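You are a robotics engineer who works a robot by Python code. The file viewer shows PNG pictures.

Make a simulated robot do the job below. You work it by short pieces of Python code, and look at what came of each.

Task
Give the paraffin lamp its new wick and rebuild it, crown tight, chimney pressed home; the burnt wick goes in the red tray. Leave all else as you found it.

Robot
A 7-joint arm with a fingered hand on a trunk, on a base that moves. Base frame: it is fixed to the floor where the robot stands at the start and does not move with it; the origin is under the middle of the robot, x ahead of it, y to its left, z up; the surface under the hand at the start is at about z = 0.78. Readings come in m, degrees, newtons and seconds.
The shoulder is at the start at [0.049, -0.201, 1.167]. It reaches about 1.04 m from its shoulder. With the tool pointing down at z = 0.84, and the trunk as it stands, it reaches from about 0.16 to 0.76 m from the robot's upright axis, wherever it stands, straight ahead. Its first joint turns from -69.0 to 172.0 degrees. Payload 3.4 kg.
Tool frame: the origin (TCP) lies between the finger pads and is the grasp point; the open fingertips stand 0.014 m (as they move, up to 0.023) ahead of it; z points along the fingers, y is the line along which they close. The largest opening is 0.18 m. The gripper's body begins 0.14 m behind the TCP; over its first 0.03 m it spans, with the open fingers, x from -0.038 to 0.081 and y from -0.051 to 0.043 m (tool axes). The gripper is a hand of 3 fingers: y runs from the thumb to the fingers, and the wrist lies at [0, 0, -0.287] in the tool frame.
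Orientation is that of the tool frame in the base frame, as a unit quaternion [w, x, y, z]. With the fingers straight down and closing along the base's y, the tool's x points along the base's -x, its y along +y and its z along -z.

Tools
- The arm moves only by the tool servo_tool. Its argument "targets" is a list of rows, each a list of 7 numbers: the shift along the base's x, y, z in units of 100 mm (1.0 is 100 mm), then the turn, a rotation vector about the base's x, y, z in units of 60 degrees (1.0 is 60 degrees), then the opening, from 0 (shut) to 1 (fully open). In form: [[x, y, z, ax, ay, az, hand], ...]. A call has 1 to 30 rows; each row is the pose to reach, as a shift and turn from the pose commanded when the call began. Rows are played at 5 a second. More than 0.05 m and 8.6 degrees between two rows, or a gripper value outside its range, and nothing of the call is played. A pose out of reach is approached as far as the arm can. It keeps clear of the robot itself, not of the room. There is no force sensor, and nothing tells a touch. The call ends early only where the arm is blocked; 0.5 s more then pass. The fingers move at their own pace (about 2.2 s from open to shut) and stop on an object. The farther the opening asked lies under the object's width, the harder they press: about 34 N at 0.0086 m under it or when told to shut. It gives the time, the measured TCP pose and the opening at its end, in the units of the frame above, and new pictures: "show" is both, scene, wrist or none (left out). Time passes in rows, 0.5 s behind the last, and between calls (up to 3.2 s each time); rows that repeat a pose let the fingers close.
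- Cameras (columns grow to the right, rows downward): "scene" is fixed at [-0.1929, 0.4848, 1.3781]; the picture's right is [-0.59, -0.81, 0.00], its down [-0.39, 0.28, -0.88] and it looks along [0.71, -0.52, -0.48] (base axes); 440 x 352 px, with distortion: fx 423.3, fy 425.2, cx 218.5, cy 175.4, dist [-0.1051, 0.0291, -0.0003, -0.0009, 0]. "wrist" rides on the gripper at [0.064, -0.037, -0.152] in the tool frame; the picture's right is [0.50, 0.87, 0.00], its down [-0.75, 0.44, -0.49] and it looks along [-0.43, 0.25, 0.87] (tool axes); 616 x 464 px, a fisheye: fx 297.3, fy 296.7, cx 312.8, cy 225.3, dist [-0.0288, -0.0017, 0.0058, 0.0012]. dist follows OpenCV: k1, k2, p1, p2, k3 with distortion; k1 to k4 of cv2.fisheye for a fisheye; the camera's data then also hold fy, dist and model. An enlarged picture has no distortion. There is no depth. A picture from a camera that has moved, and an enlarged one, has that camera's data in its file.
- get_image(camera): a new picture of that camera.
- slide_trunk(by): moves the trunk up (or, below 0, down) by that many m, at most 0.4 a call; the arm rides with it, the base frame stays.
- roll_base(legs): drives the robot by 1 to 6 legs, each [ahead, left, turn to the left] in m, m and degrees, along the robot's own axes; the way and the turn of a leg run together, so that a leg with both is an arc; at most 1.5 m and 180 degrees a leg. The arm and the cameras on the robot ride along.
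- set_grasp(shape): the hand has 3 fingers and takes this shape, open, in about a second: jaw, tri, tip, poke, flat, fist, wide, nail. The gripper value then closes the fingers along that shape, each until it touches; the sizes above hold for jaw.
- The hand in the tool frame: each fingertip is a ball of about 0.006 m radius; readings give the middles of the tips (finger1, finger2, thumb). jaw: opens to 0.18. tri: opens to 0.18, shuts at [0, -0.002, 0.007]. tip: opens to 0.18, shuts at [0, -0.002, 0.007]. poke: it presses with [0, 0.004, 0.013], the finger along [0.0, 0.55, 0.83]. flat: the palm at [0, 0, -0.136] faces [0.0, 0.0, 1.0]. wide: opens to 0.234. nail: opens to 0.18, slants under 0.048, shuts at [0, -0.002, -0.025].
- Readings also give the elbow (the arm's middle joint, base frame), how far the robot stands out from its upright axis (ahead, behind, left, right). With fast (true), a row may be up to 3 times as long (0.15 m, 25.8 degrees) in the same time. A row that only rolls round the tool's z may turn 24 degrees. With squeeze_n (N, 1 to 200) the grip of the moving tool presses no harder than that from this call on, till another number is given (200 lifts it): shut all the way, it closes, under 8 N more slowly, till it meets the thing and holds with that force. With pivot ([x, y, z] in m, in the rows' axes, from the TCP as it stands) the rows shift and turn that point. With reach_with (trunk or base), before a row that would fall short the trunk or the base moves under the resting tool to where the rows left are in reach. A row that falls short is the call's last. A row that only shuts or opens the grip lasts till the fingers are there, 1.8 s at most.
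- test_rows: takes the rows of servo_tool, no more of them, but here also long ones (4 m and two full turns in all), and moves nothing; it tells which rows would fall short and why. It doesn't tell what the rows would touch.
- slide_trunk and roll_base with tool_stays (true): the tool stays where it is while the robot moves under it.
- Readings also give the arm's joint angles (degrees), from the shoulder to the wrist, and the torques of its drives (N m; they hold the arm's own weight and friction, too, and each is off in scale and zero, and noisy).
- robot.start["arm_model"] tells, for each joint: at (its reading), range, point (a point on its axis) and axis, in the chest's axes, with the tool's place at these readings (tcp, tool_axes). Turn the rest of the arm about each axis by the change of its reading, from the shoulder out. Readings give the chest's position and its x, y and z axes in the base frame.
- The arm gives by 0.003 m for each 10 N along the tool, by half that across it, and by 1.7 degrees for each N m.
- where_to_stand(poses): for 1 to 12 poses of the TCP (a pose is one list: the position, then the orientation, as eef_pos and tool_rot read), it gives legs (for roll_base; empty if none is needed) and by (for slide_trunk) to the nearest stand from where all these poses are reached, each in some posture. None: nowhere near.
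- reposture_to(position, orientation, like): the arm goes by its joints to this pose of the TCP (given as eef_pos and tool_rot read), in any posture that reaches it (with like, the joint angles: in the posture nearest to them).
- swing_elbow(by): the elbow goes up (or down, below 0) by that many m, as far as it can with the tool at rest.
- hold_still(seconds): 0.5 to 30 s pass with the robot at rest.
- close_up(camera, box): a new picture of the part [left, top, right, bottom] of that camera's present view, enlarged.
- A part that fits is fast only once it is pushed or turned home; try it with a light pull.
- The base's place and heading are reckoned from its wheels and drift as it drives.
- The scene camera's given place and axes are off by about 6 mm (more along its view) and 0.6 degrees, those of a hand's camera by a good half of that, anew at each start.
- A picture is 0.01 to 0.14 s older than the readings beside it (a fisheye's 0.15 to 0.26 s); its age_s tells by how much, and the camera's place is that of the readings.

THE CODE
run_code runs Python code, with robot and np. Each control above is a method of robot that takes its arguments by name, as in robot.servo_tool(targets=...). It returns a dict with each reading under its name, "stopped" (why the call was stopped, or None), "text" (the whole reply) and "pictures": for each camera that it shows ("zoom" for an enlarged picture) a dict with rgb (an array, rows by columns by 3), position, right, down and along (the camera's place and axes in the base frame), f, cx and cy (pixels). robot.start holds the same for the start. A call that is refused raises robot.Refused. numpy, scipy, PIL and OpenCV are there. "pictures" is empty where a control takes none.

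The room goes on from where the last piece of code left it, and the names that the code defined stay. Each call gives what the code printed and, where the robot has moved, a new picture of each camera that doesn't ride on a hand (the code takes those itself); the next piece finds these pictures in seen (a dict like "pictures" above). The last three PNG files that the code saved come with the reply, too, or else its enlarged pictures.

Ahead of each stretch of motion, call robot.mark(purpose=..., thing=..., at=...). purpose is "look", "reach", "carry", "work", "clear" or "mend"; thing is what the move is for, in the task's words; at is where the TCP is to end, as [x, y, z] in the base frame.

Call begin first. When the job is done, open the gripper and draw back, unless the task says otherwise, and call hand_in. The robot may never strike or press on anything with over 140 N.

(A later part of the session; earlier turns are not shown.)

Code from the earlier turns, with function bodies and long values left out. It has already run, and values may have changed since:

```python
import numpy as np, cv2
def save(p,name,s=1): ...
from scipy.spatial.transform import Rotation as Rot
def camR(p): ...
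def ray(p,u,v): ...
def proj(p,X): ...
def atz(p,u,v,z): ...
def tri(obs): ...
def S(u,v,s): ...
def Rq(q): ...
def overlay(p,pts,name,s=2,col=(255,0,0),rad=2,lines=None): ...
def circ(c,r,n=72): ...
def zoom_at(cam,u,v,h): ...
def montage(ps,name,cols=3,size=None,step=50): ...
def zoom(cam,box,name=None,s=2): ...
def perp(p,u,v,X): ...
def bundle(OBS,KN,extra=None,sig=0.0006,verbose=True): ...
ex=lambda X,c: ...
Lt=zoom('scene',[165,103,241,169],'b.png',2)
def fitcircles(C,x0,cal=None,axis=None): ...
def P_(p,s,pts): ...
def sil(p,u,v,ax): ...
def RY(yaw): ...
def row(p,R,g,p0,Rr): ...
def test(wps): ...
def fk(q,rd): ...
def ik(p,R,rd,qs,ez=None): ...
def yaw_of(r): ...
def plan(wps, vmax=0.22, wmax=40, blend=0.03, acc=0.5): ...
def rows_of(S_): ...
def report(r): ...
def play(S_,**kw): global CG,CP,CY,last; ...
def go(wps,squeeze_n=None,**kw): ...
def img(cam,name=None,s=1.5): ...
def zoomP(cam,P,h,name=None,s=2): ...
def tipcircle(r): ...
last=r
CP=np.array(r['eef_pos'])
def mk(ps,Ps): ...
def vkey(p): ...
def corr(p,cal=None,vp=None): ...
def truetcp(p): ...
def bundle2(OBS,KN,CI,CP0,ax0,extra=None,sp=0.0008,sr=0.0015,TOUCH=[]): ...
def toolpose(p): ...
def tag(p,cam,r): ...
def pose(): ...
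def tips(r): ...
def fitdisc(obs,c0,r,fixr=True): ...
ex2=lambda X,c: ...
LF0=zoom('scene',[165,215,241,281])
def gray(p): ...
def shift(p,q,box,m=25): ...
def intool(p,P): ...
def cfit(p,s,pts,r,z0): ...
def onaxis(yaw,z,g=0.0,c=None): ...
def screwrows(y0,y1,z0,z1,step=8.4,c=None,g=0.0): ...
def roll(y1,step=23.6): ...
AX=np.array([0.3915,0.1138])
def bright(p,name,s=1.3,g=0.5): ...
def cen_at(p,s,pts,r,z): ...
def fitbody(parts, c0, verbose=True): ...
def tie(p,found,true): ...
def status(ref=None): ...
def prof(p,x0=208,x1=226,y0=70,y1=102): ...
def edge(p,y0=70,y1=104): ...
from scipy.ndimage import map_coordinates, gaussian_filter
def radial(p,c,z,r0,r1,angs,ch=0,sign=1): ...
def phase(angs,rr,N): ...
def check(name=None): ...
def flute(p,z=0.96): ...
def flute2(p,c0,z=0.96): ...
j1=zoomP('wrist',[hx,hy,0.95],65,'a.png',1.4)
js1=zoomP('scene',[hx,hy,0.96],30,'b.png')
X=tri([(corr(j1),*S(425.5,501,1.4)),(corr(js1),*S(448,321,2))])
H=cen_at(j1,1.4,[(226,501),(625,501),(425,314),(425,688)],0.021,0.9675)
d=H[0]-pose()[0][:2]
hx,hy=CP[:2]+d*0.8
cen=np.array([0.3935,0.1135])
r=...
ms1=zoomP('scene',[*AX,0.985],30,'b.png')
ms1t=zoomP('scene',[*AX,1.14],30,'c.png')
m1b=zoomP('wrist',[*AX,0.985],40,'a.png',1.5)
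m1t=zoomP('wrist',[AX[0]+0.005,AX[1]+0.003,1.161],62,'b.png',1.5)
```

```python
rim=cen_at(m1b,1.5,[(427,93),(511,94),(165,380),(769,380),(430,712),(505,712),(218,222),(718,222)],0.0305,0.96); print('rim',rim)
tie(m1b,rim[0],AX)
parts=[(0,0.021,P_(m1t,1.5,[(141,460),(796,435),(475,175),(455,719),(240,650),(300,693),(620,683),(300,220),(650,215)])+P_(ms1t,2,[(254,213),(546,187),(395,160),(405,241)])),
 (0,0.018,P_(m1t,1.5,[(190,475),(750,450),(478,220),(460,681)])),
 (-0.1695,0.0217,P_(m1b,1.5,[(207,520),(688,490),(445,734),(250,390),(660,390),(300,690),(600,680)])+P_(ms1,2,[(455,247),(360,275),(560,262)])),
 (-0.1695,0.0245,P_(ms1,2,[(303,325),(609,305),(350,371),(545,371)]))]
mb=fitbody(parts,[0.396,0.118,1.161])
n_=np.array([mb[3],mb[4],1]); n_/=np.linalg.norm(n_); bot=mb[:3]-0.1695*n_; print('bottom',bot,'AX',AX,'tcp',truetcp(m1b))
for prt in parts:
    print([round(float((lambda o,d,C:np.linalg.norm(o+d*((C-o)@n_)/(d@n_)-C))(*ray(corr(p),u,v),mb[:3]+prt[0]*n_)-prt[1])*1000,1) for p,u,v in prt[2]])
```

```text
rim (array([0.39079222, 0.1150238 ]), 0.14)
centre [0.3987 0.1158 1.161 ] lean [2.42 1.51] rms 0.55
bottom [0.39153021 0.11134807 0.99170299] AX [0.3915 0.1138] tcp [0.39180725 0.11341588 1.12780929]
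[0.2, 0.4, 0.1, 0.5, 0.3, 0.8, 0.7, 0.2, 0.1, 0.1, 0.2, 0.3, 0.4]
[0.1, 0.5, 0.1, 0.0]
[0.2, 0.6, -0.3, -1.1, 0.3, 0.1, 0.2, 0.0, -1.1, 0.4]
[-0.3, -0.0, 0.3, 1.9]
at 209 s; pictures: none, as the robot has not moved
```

```python
def tiltmove(dp,rv,n,g=0.0,lead=0.6):
    global CP,last
    rows=[]
    for i in range(1,n+1):
        t=i/n; s_=min(1,t/lead); s_=s_*s_*(3-2*s_); e=t*t*(3-2*t)
        rows.append([dp[0]*s_/0.1,dp[1]*s_/0.1,dp[2]*e/0.1,rv[0]*s_/60,rv[1]*s_/60,rv[2]*s_/60,g])
    r=robot.servo_tool(targets=[[float(x) for x in w] for w in rows]); last=r; CP=CP+np.array(dp); report(r); return r
rv=np.cross(n_,[0,0,1]); Rt=Rot.from_rotvec(rv); tcp=truetcp(m1b)
new=np.r_[AX,bot[2]]+Rt.apply(tcp-bot); dp=new-tcp; dp[2]-=bot[2]-0.9655; print(dp,np.degrees(rv))
r=tiltmove(dp,np.degrees(rv),6)
print(r['fingertips'],pose()[0])
m2b=zoomP('wrist',[*AX,0.966],42,'a.png',1.5)
ms2=zoomP('scene',[*AX,0.97],30,'b.png')
ms2t=zoomP('scene',[*AX,1.12],30,'c.png')
```

```text
[-0.00577796 -0.00114109 -0.02630553] [ 1.5127883  -2.42000131  0.        ]
t 210.8 stop None pos [0.3862, 0.1134, 1.1021] cmd [0.3877 0.1124 1.1007] -60.0 rot [  2.64  -1.32 -59.99] w 0.0365
 q [107.2, 13.1, -80.3, 120.5, 106.8, -92.9, 79.2] tau [20.39, 0.15, 8.97, -2.76, -0.64, 0.01, 0.33] elbow [0.3956, -0.2585, 1.3561] chest [0.0139, -0.0021, 1.2501]
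[[0.0208, 0.0127, 0.0073], [-0.0225, 0.0131, 0.0067], [0.0001, -0.0191, 0.0062]] [0.38665331 0.11309183 1.10336165]
at 211 s; pictures: scene, a.png, b.png, c.png
```

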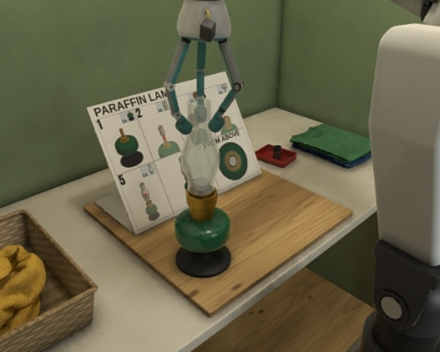

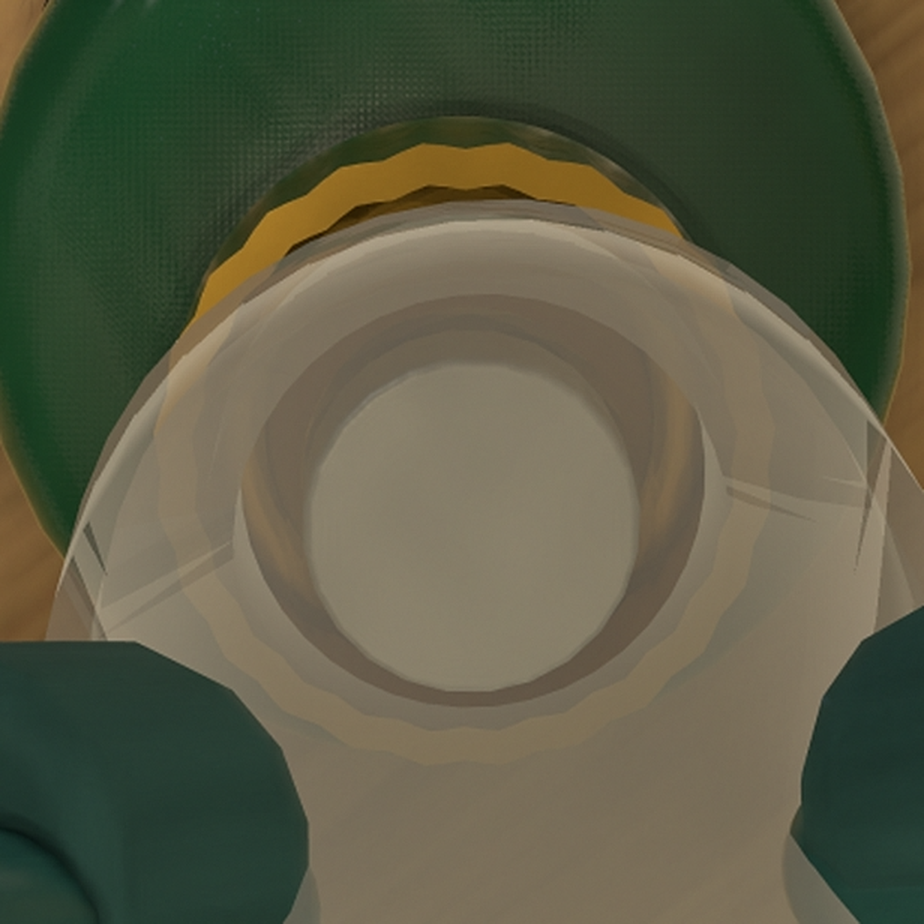

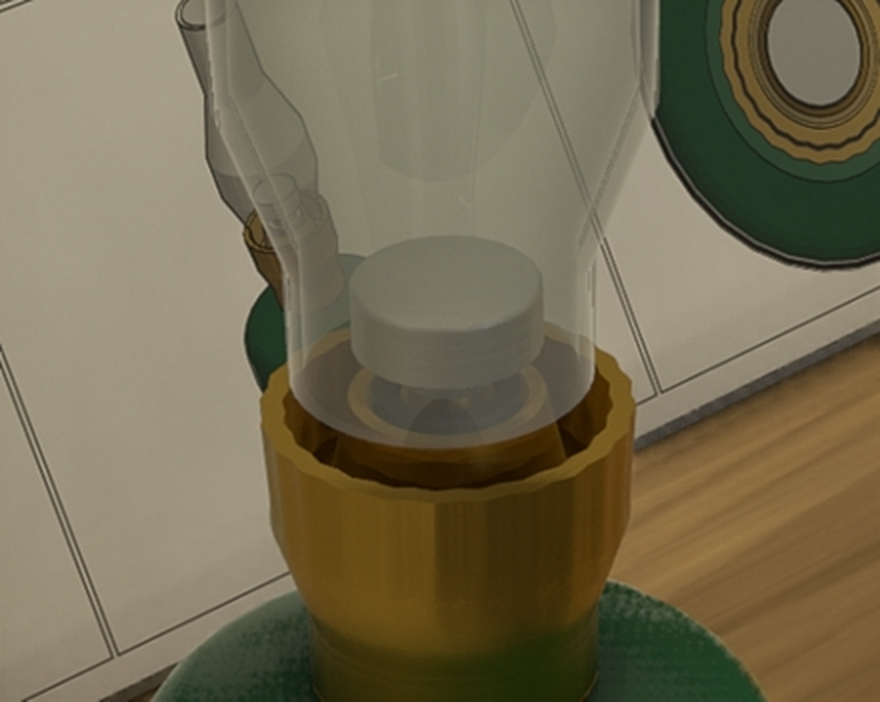

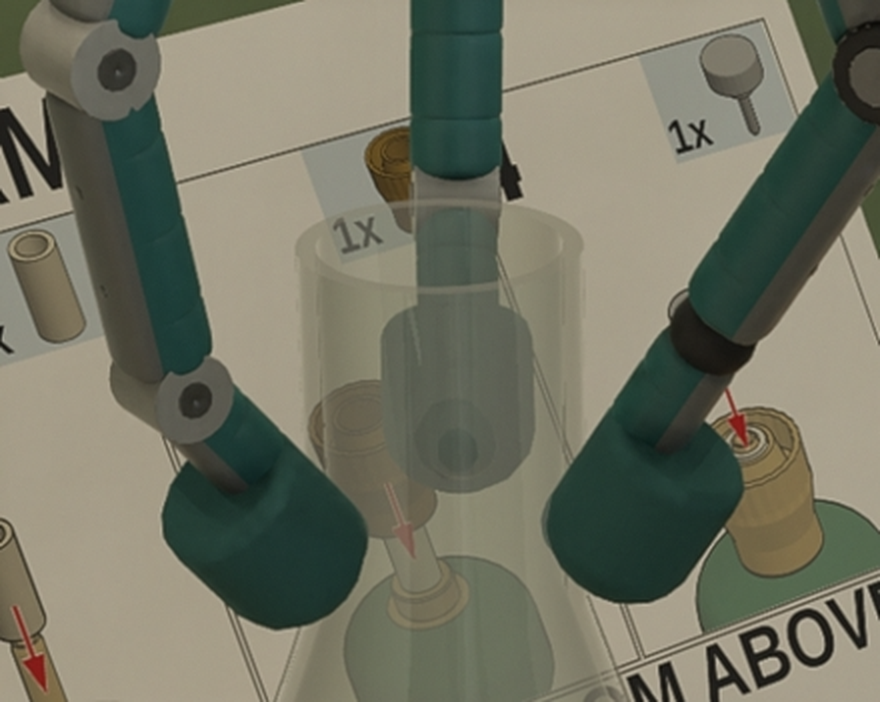

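```python
rim=cen_at(m2b,1.5,[(424,143),(508,143),(154,432),(775,432),(427,764),(505,764),(267,213),(667,213)],0.0305,0.96); print('rim',rim)
tie(m2b,rim[0],AX)
parts=[(0,0.021,P_(ms2t,2,[(295,250),(584,243),(440,199),(440,294)])),
 (-0.1695,0.0217,P_(m2b,1.5,[(242,495),(705,480),(470,707),(480,294),(310,355),(640,350),(310,640),(635,635)])),
 (-0.1695,0.0245,P_(ms2,2,[(290,372),(595,368),(442,449),(340,430),(545,427)]))]
mb=fitbody(parts,[0.3915,0.114,1.136])
n_=np.array([mb[3],mb[4],1]); n_/=np.linalg.norm(n_); bot=mb[:3]-0.1695*n_; print('bottom',bot,'AX',AX)
print(sil(ms2,*S(442.5,370,2),AX),sil(ms2t,*S(439.5,246,2),AX))
```

```text
rim (array([0.39141646, 0.11447372]), 0.04)
centre [0.3938 0.1129 1.1354] lean [ 0.45 -0.32] rms 0.95
bottom [0.39243238 0.11385135 0.96586415] AX [0.3915 0.1138]
(np.float64(0.9662), 0.0006) (np.float64(1.1363), 0.0005)
at 211 s; pictures: none, as the robot has not moved
```

```python
robot.mark(purpose='work',thing='chimney',at=[0.3862,0.1132,1.079])
px,py=CP[:2]+[-0.0005,-0.0003]
r=go([(px,py,1.096,-60,0,0.02),(px,py,1.0765,-60,0,0.02)],blend=0.002)
print(r['fingertips'],pose()[0])
def chim(name=None):
    p=zoom('scene',[165,103,241,169],name); L=zoom('scene',[165,215,241,281]); print('  foot',shift(LF0,L,(66,230,376,340),15)); return p
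q1=chim('a.png'); q1b=zoom('scene',[165,160,240,235],'b.png')
```

```text
t 212.6 stop None pos [0.3863, 0.1126, 1.0794] cmd [0.3872 0.1121 1.0765] -60.0 rot [  2.64  -1.44 -59.99] w 0.0365
 q [105.4, 13.3, -82.3, 122.2, 104.0, -91.5, 80.0] tau [17.99, -0.29, 7.38, -1.5, 0.18, 0.35, 0.31] elbow [0.3999, -0.2615, 1.344] chest [0.0138, -0.0024, 1.2502]
[[0.0202, 0.0124, 0.0068], [-0.0216, 0.013, 0.0063], [0.0001, -0.0191, 0.0062]] [0.38637207 0.11282937 1.07968332]
  foot [2.21 0.26 1.  ]
at 213 s; pictures: scene, a.png, b.png
```

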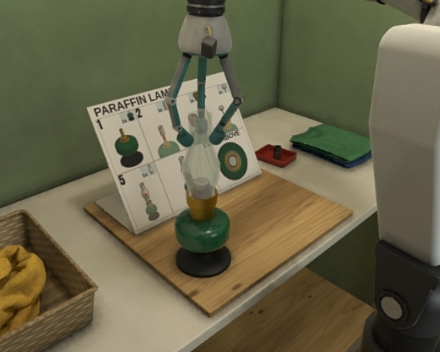

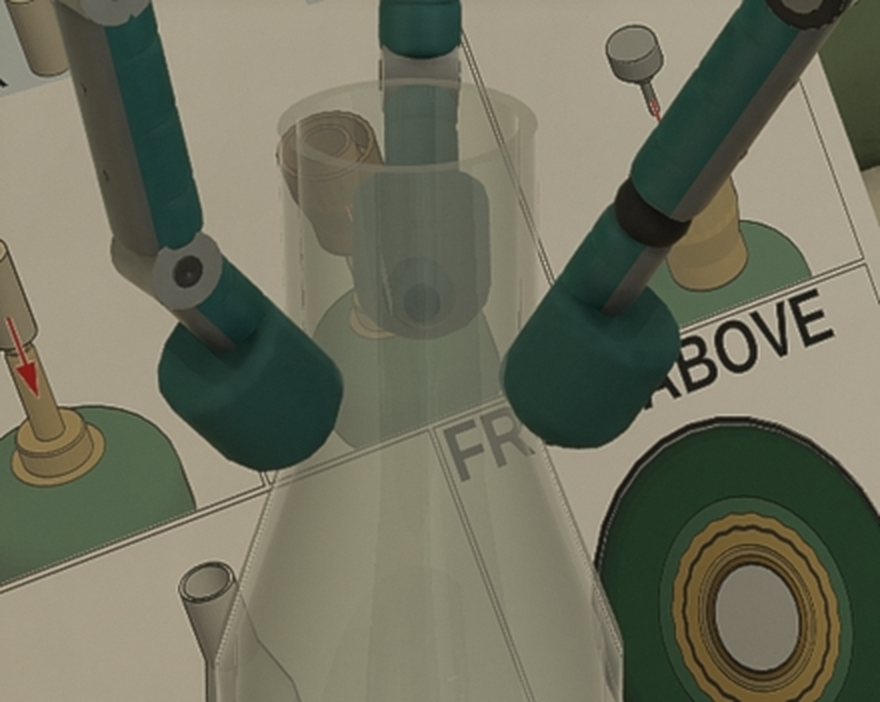

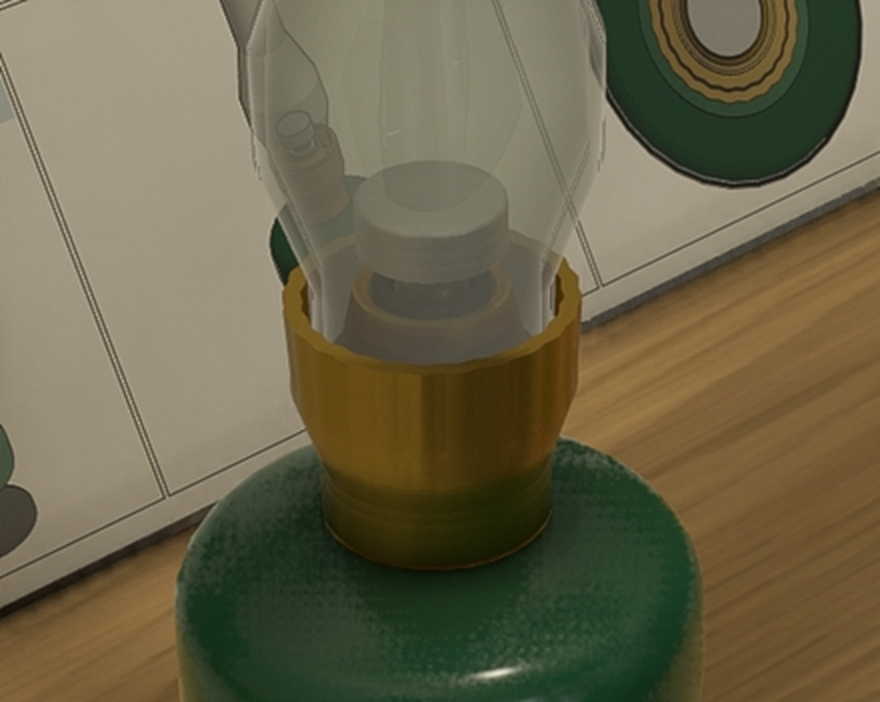

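```python
r=go([(px,py,1.0710,-60,0,0.012)])
print(r['fingertips'],pose()[0])
q2=chim('a.png')
print('rim shift',shift(q1,q2,(232,38,275,88),12),shift(q1,q2,(135,38,185,62),12))
def rimy(p,xs=(166,176)):
    a=gaussian_filter(gray(p),0.5)[:,xs[0]:xs[1]].mean(1); g=np.diff(a)[34:52]; i=g.argmin(); return round(float(34+i+0.5*(g[i-1]-g[i+1])/(g[i-1]-2*g[i]+g[i+1])),2)
print([(n,rimy(p,(170,180)),rimy(p,(236,242))) for n,p in dict(start=Lt,q1=q1,q2=q2).items()])
```

```text
t 213.5 stop None pos [0.3856, 0.1123, 1.0789] cmd [0.3872 0.1121 1.071 ] -60.0 rot [  2.88  -1.44 -59.99] w 0.0369
 q [105.2, 13.2, -82.4, 122.0, 103.7, -91.5, 79.8] tau [14.69, -0.86, 3.76, -1.0, 0.52, 0.56, 0.39] elbow [0.3963, -0.2568, 1.3405] chest [0.012, -0.0041, 1.2502]
[[0.0215, 0.0124, 0.006], [-0.0216, 0.013, 0.0063], [0.0001, -0.0191, 0.0062]] [0.38708432 0.11314079 1.07929699]
  foot [2.22 0.28 1.  ]
rim shift [-0.05  0.05  0.96] [-0.23 -0.03  0.99]
[('start', 39.43, 35.03), ('q1', 40.98, 35.01), ('q2', 40.94, 34.99)]
at 213 s; pictures: scene, a.png
```

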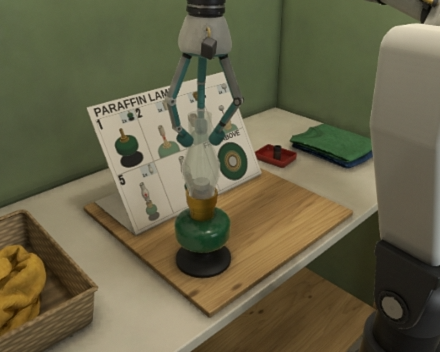

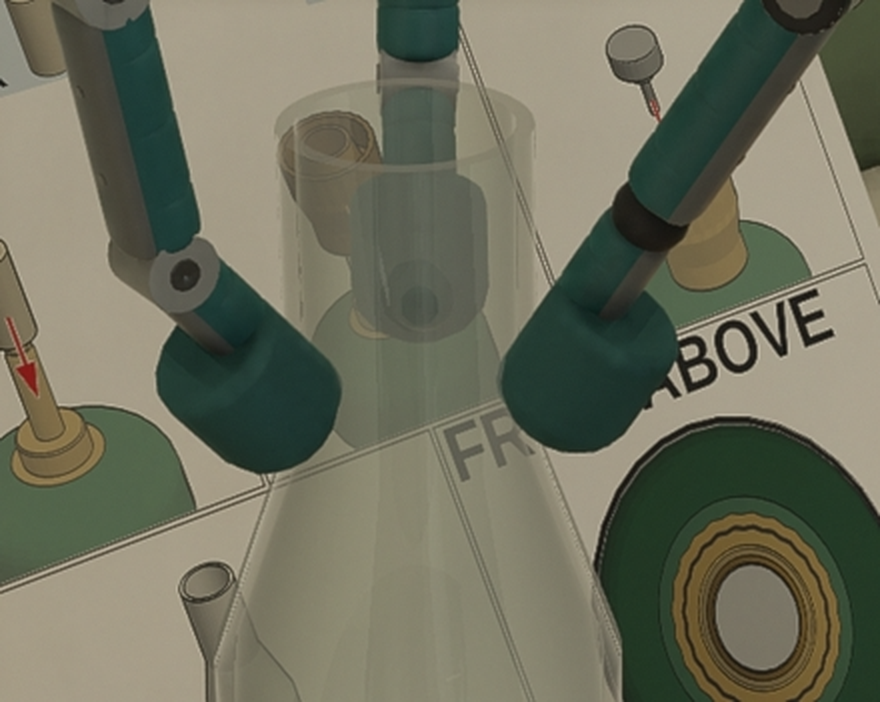

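```python
r=go([(px,py,1.0815,-60,0,0.02)])
print(r['fingertips'],pose()[0])
q3=chim('a.png')
print([(n,rimy(p,(170,180))) for n,p in dict(start=Lt,q2=q2,q3=q3).items()])
```

```text
t 214.4 stop None pos [0.3867, 0.1125, 1.0805] cmd [0.3872 0.1121 1.0815] -60.0 rot [  2.4   -1.32 -59.99] w 0.0364
 q [105.4, 13.2, -82.2, 121.9, 104.2, -91.8, 79.8] tau [22.37, 0.63, 10.85, -2.31, -0.47, 0.1, 0.4] elbow [0.4008, -0.2583, 1.343] chest [0.014, -0.0021, 1.2495]
[[0.0215, 0.0124, 0.006], [-0.0216, 0.013, 0.0063], [0.0001, -0.0191, 0.0062]] [0.38620685 0.11211177 1.08029414]
  foot [2.21 0.26 1.  ]
[('start', 39.43), ('q2', 40.94), ('q3', 40.8)]
at 214 s; pictures: scene, a.png
```

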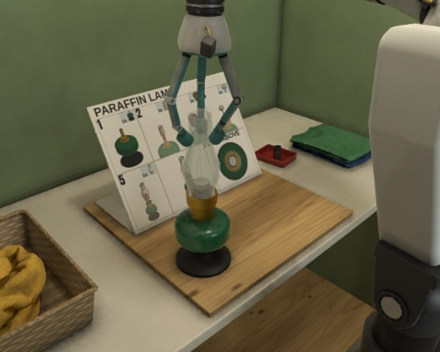

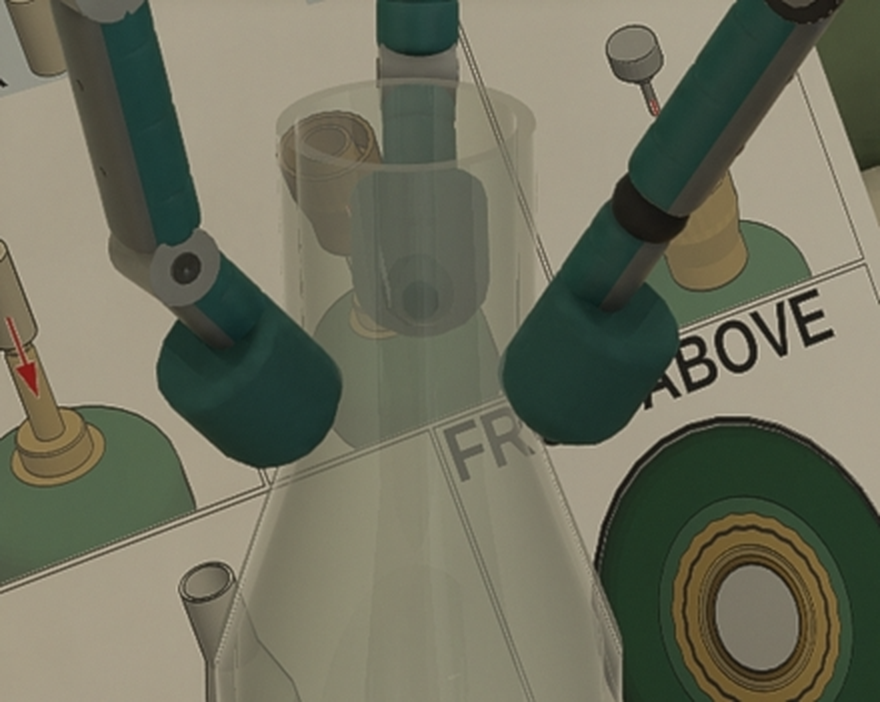

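```python
robot.mark(purpose='clear',thing='chimney',at=[0.36,0.06,1.21])
r=play([[px,py,1.0780,-60,0.0],[px,py,1.0780,-60,0.26],[px,py,1.0785,-60,0.36],[px+0.002,py+0.001,1.079,-60,0.50]])
r=go([(px+0.003,py+0.001,1.165,-60,0.6,0.12),(0.36,0.06,1.21,-60,1.0,0.15)],blend=0.02)
q4=chim(); print('rim',rimy(q4,(170,180)))
check()
fin=zoom('scene',[120,105,290,285],'a.png',2.5)
q4b=zoom('scene',[165,160,240,235],'b.png')
zoom('scene',[248,135,304,175],'c.png')
```

```text
t 217.4 stop None pos [0.3874, 0.1144, 1.0792] cmd [0.3892 0.1131 1.079 ] -60.0 rot [  2.52  -1.32 -59.99] w 0.0884
 q [105.2, 13.0, -82.3, 121.6, 103.8, -91.6, 79.7] tau [20.08, 0.02, 8.73, -2.84, -0.57, -0.03, 0.33] elbow [0.4009, -0.2574, 1.3422] chest [0.0136, -0.0019, 1.2497]
t 219.7 stop None pos [0.3565, 0.0603, 1.2098] cmd [0.36 0.06 1.21] -60.0 rot [  2.64  -1.32 -59.99] w 0.1786
 q [116.2, 19.4, -69.7, 120.7, 121.9, -100.1, 78.3] tau [19.11, -0.18, 7.5, -4.83, -0.42, -0.21, 0.35] elbow [0.3626, -0.2992, 1.4144] chest [0.0127, -0.003, 1.2487]
  foot [2.94 0.21 0.98]
rim 40.06
  foot [2.93 0.21 0.98] lamp phase (8.17, 0.094) edge 92.97 tau7 0.35 yaw -59.93
at 220 s; pictures: scene, a.png, b.png, c.png
```

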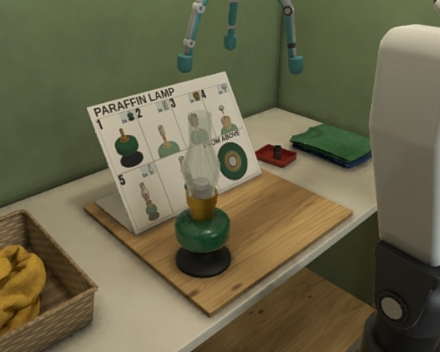

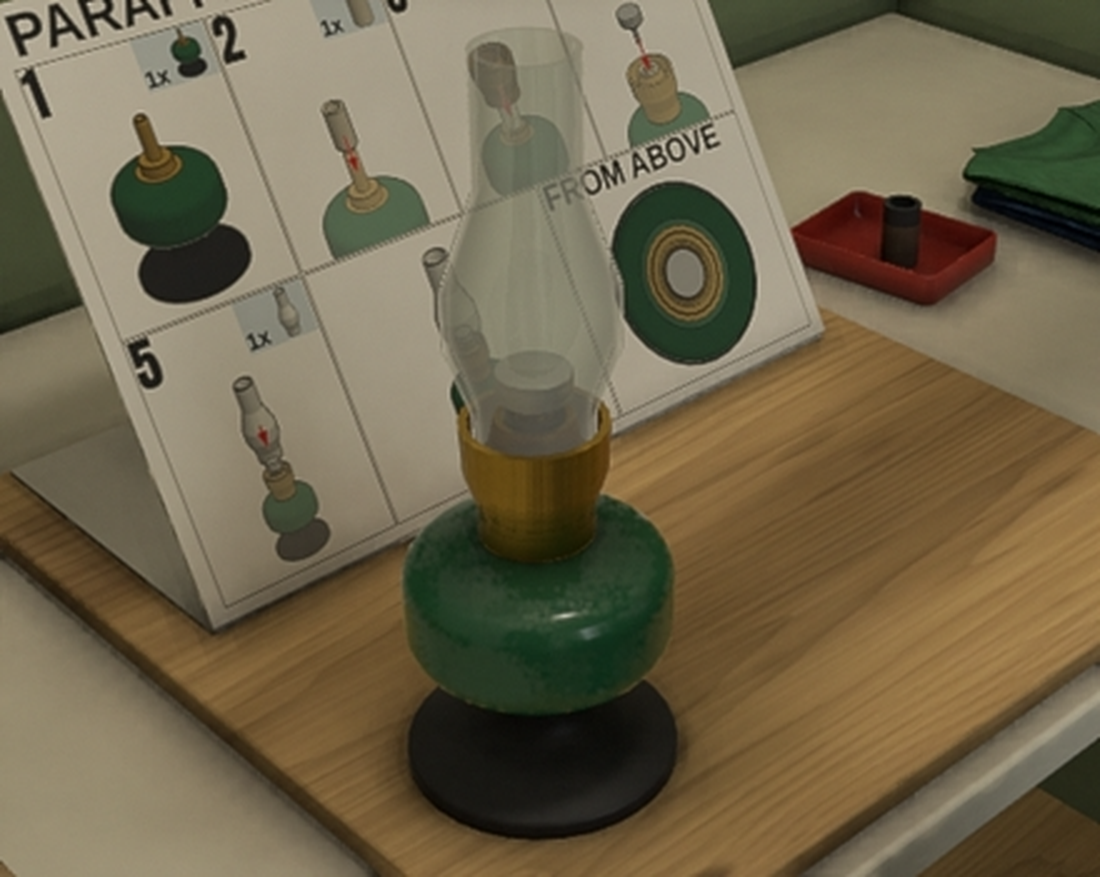

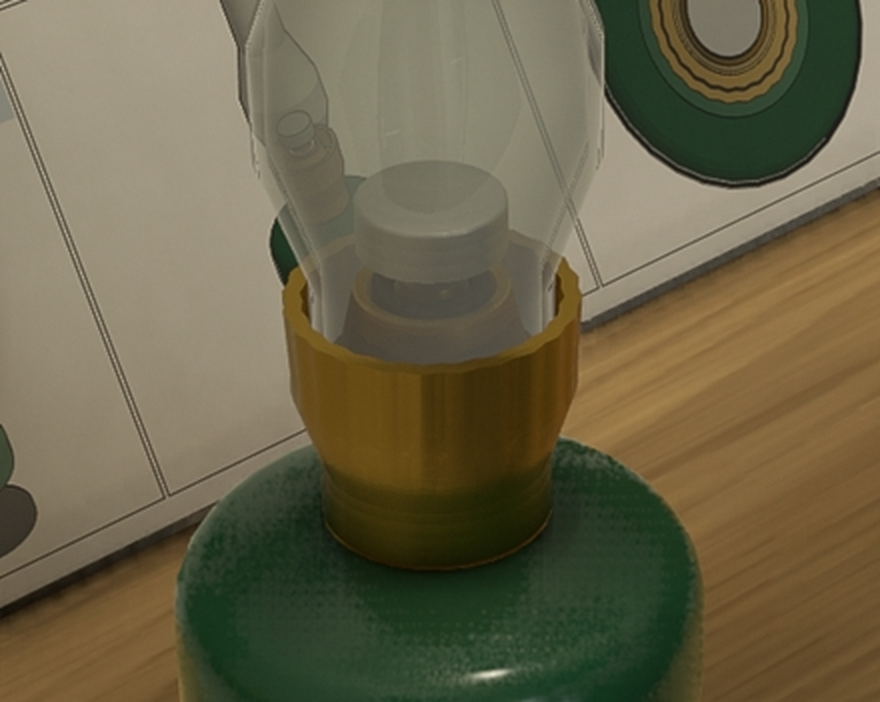

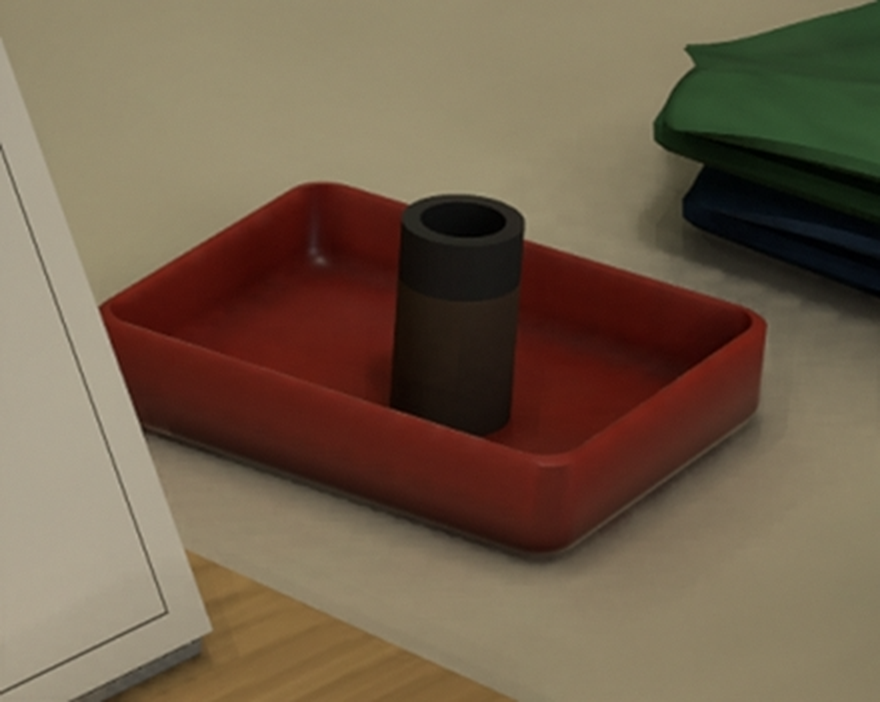

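Request:
hand_in()

```text
Handed in.
```

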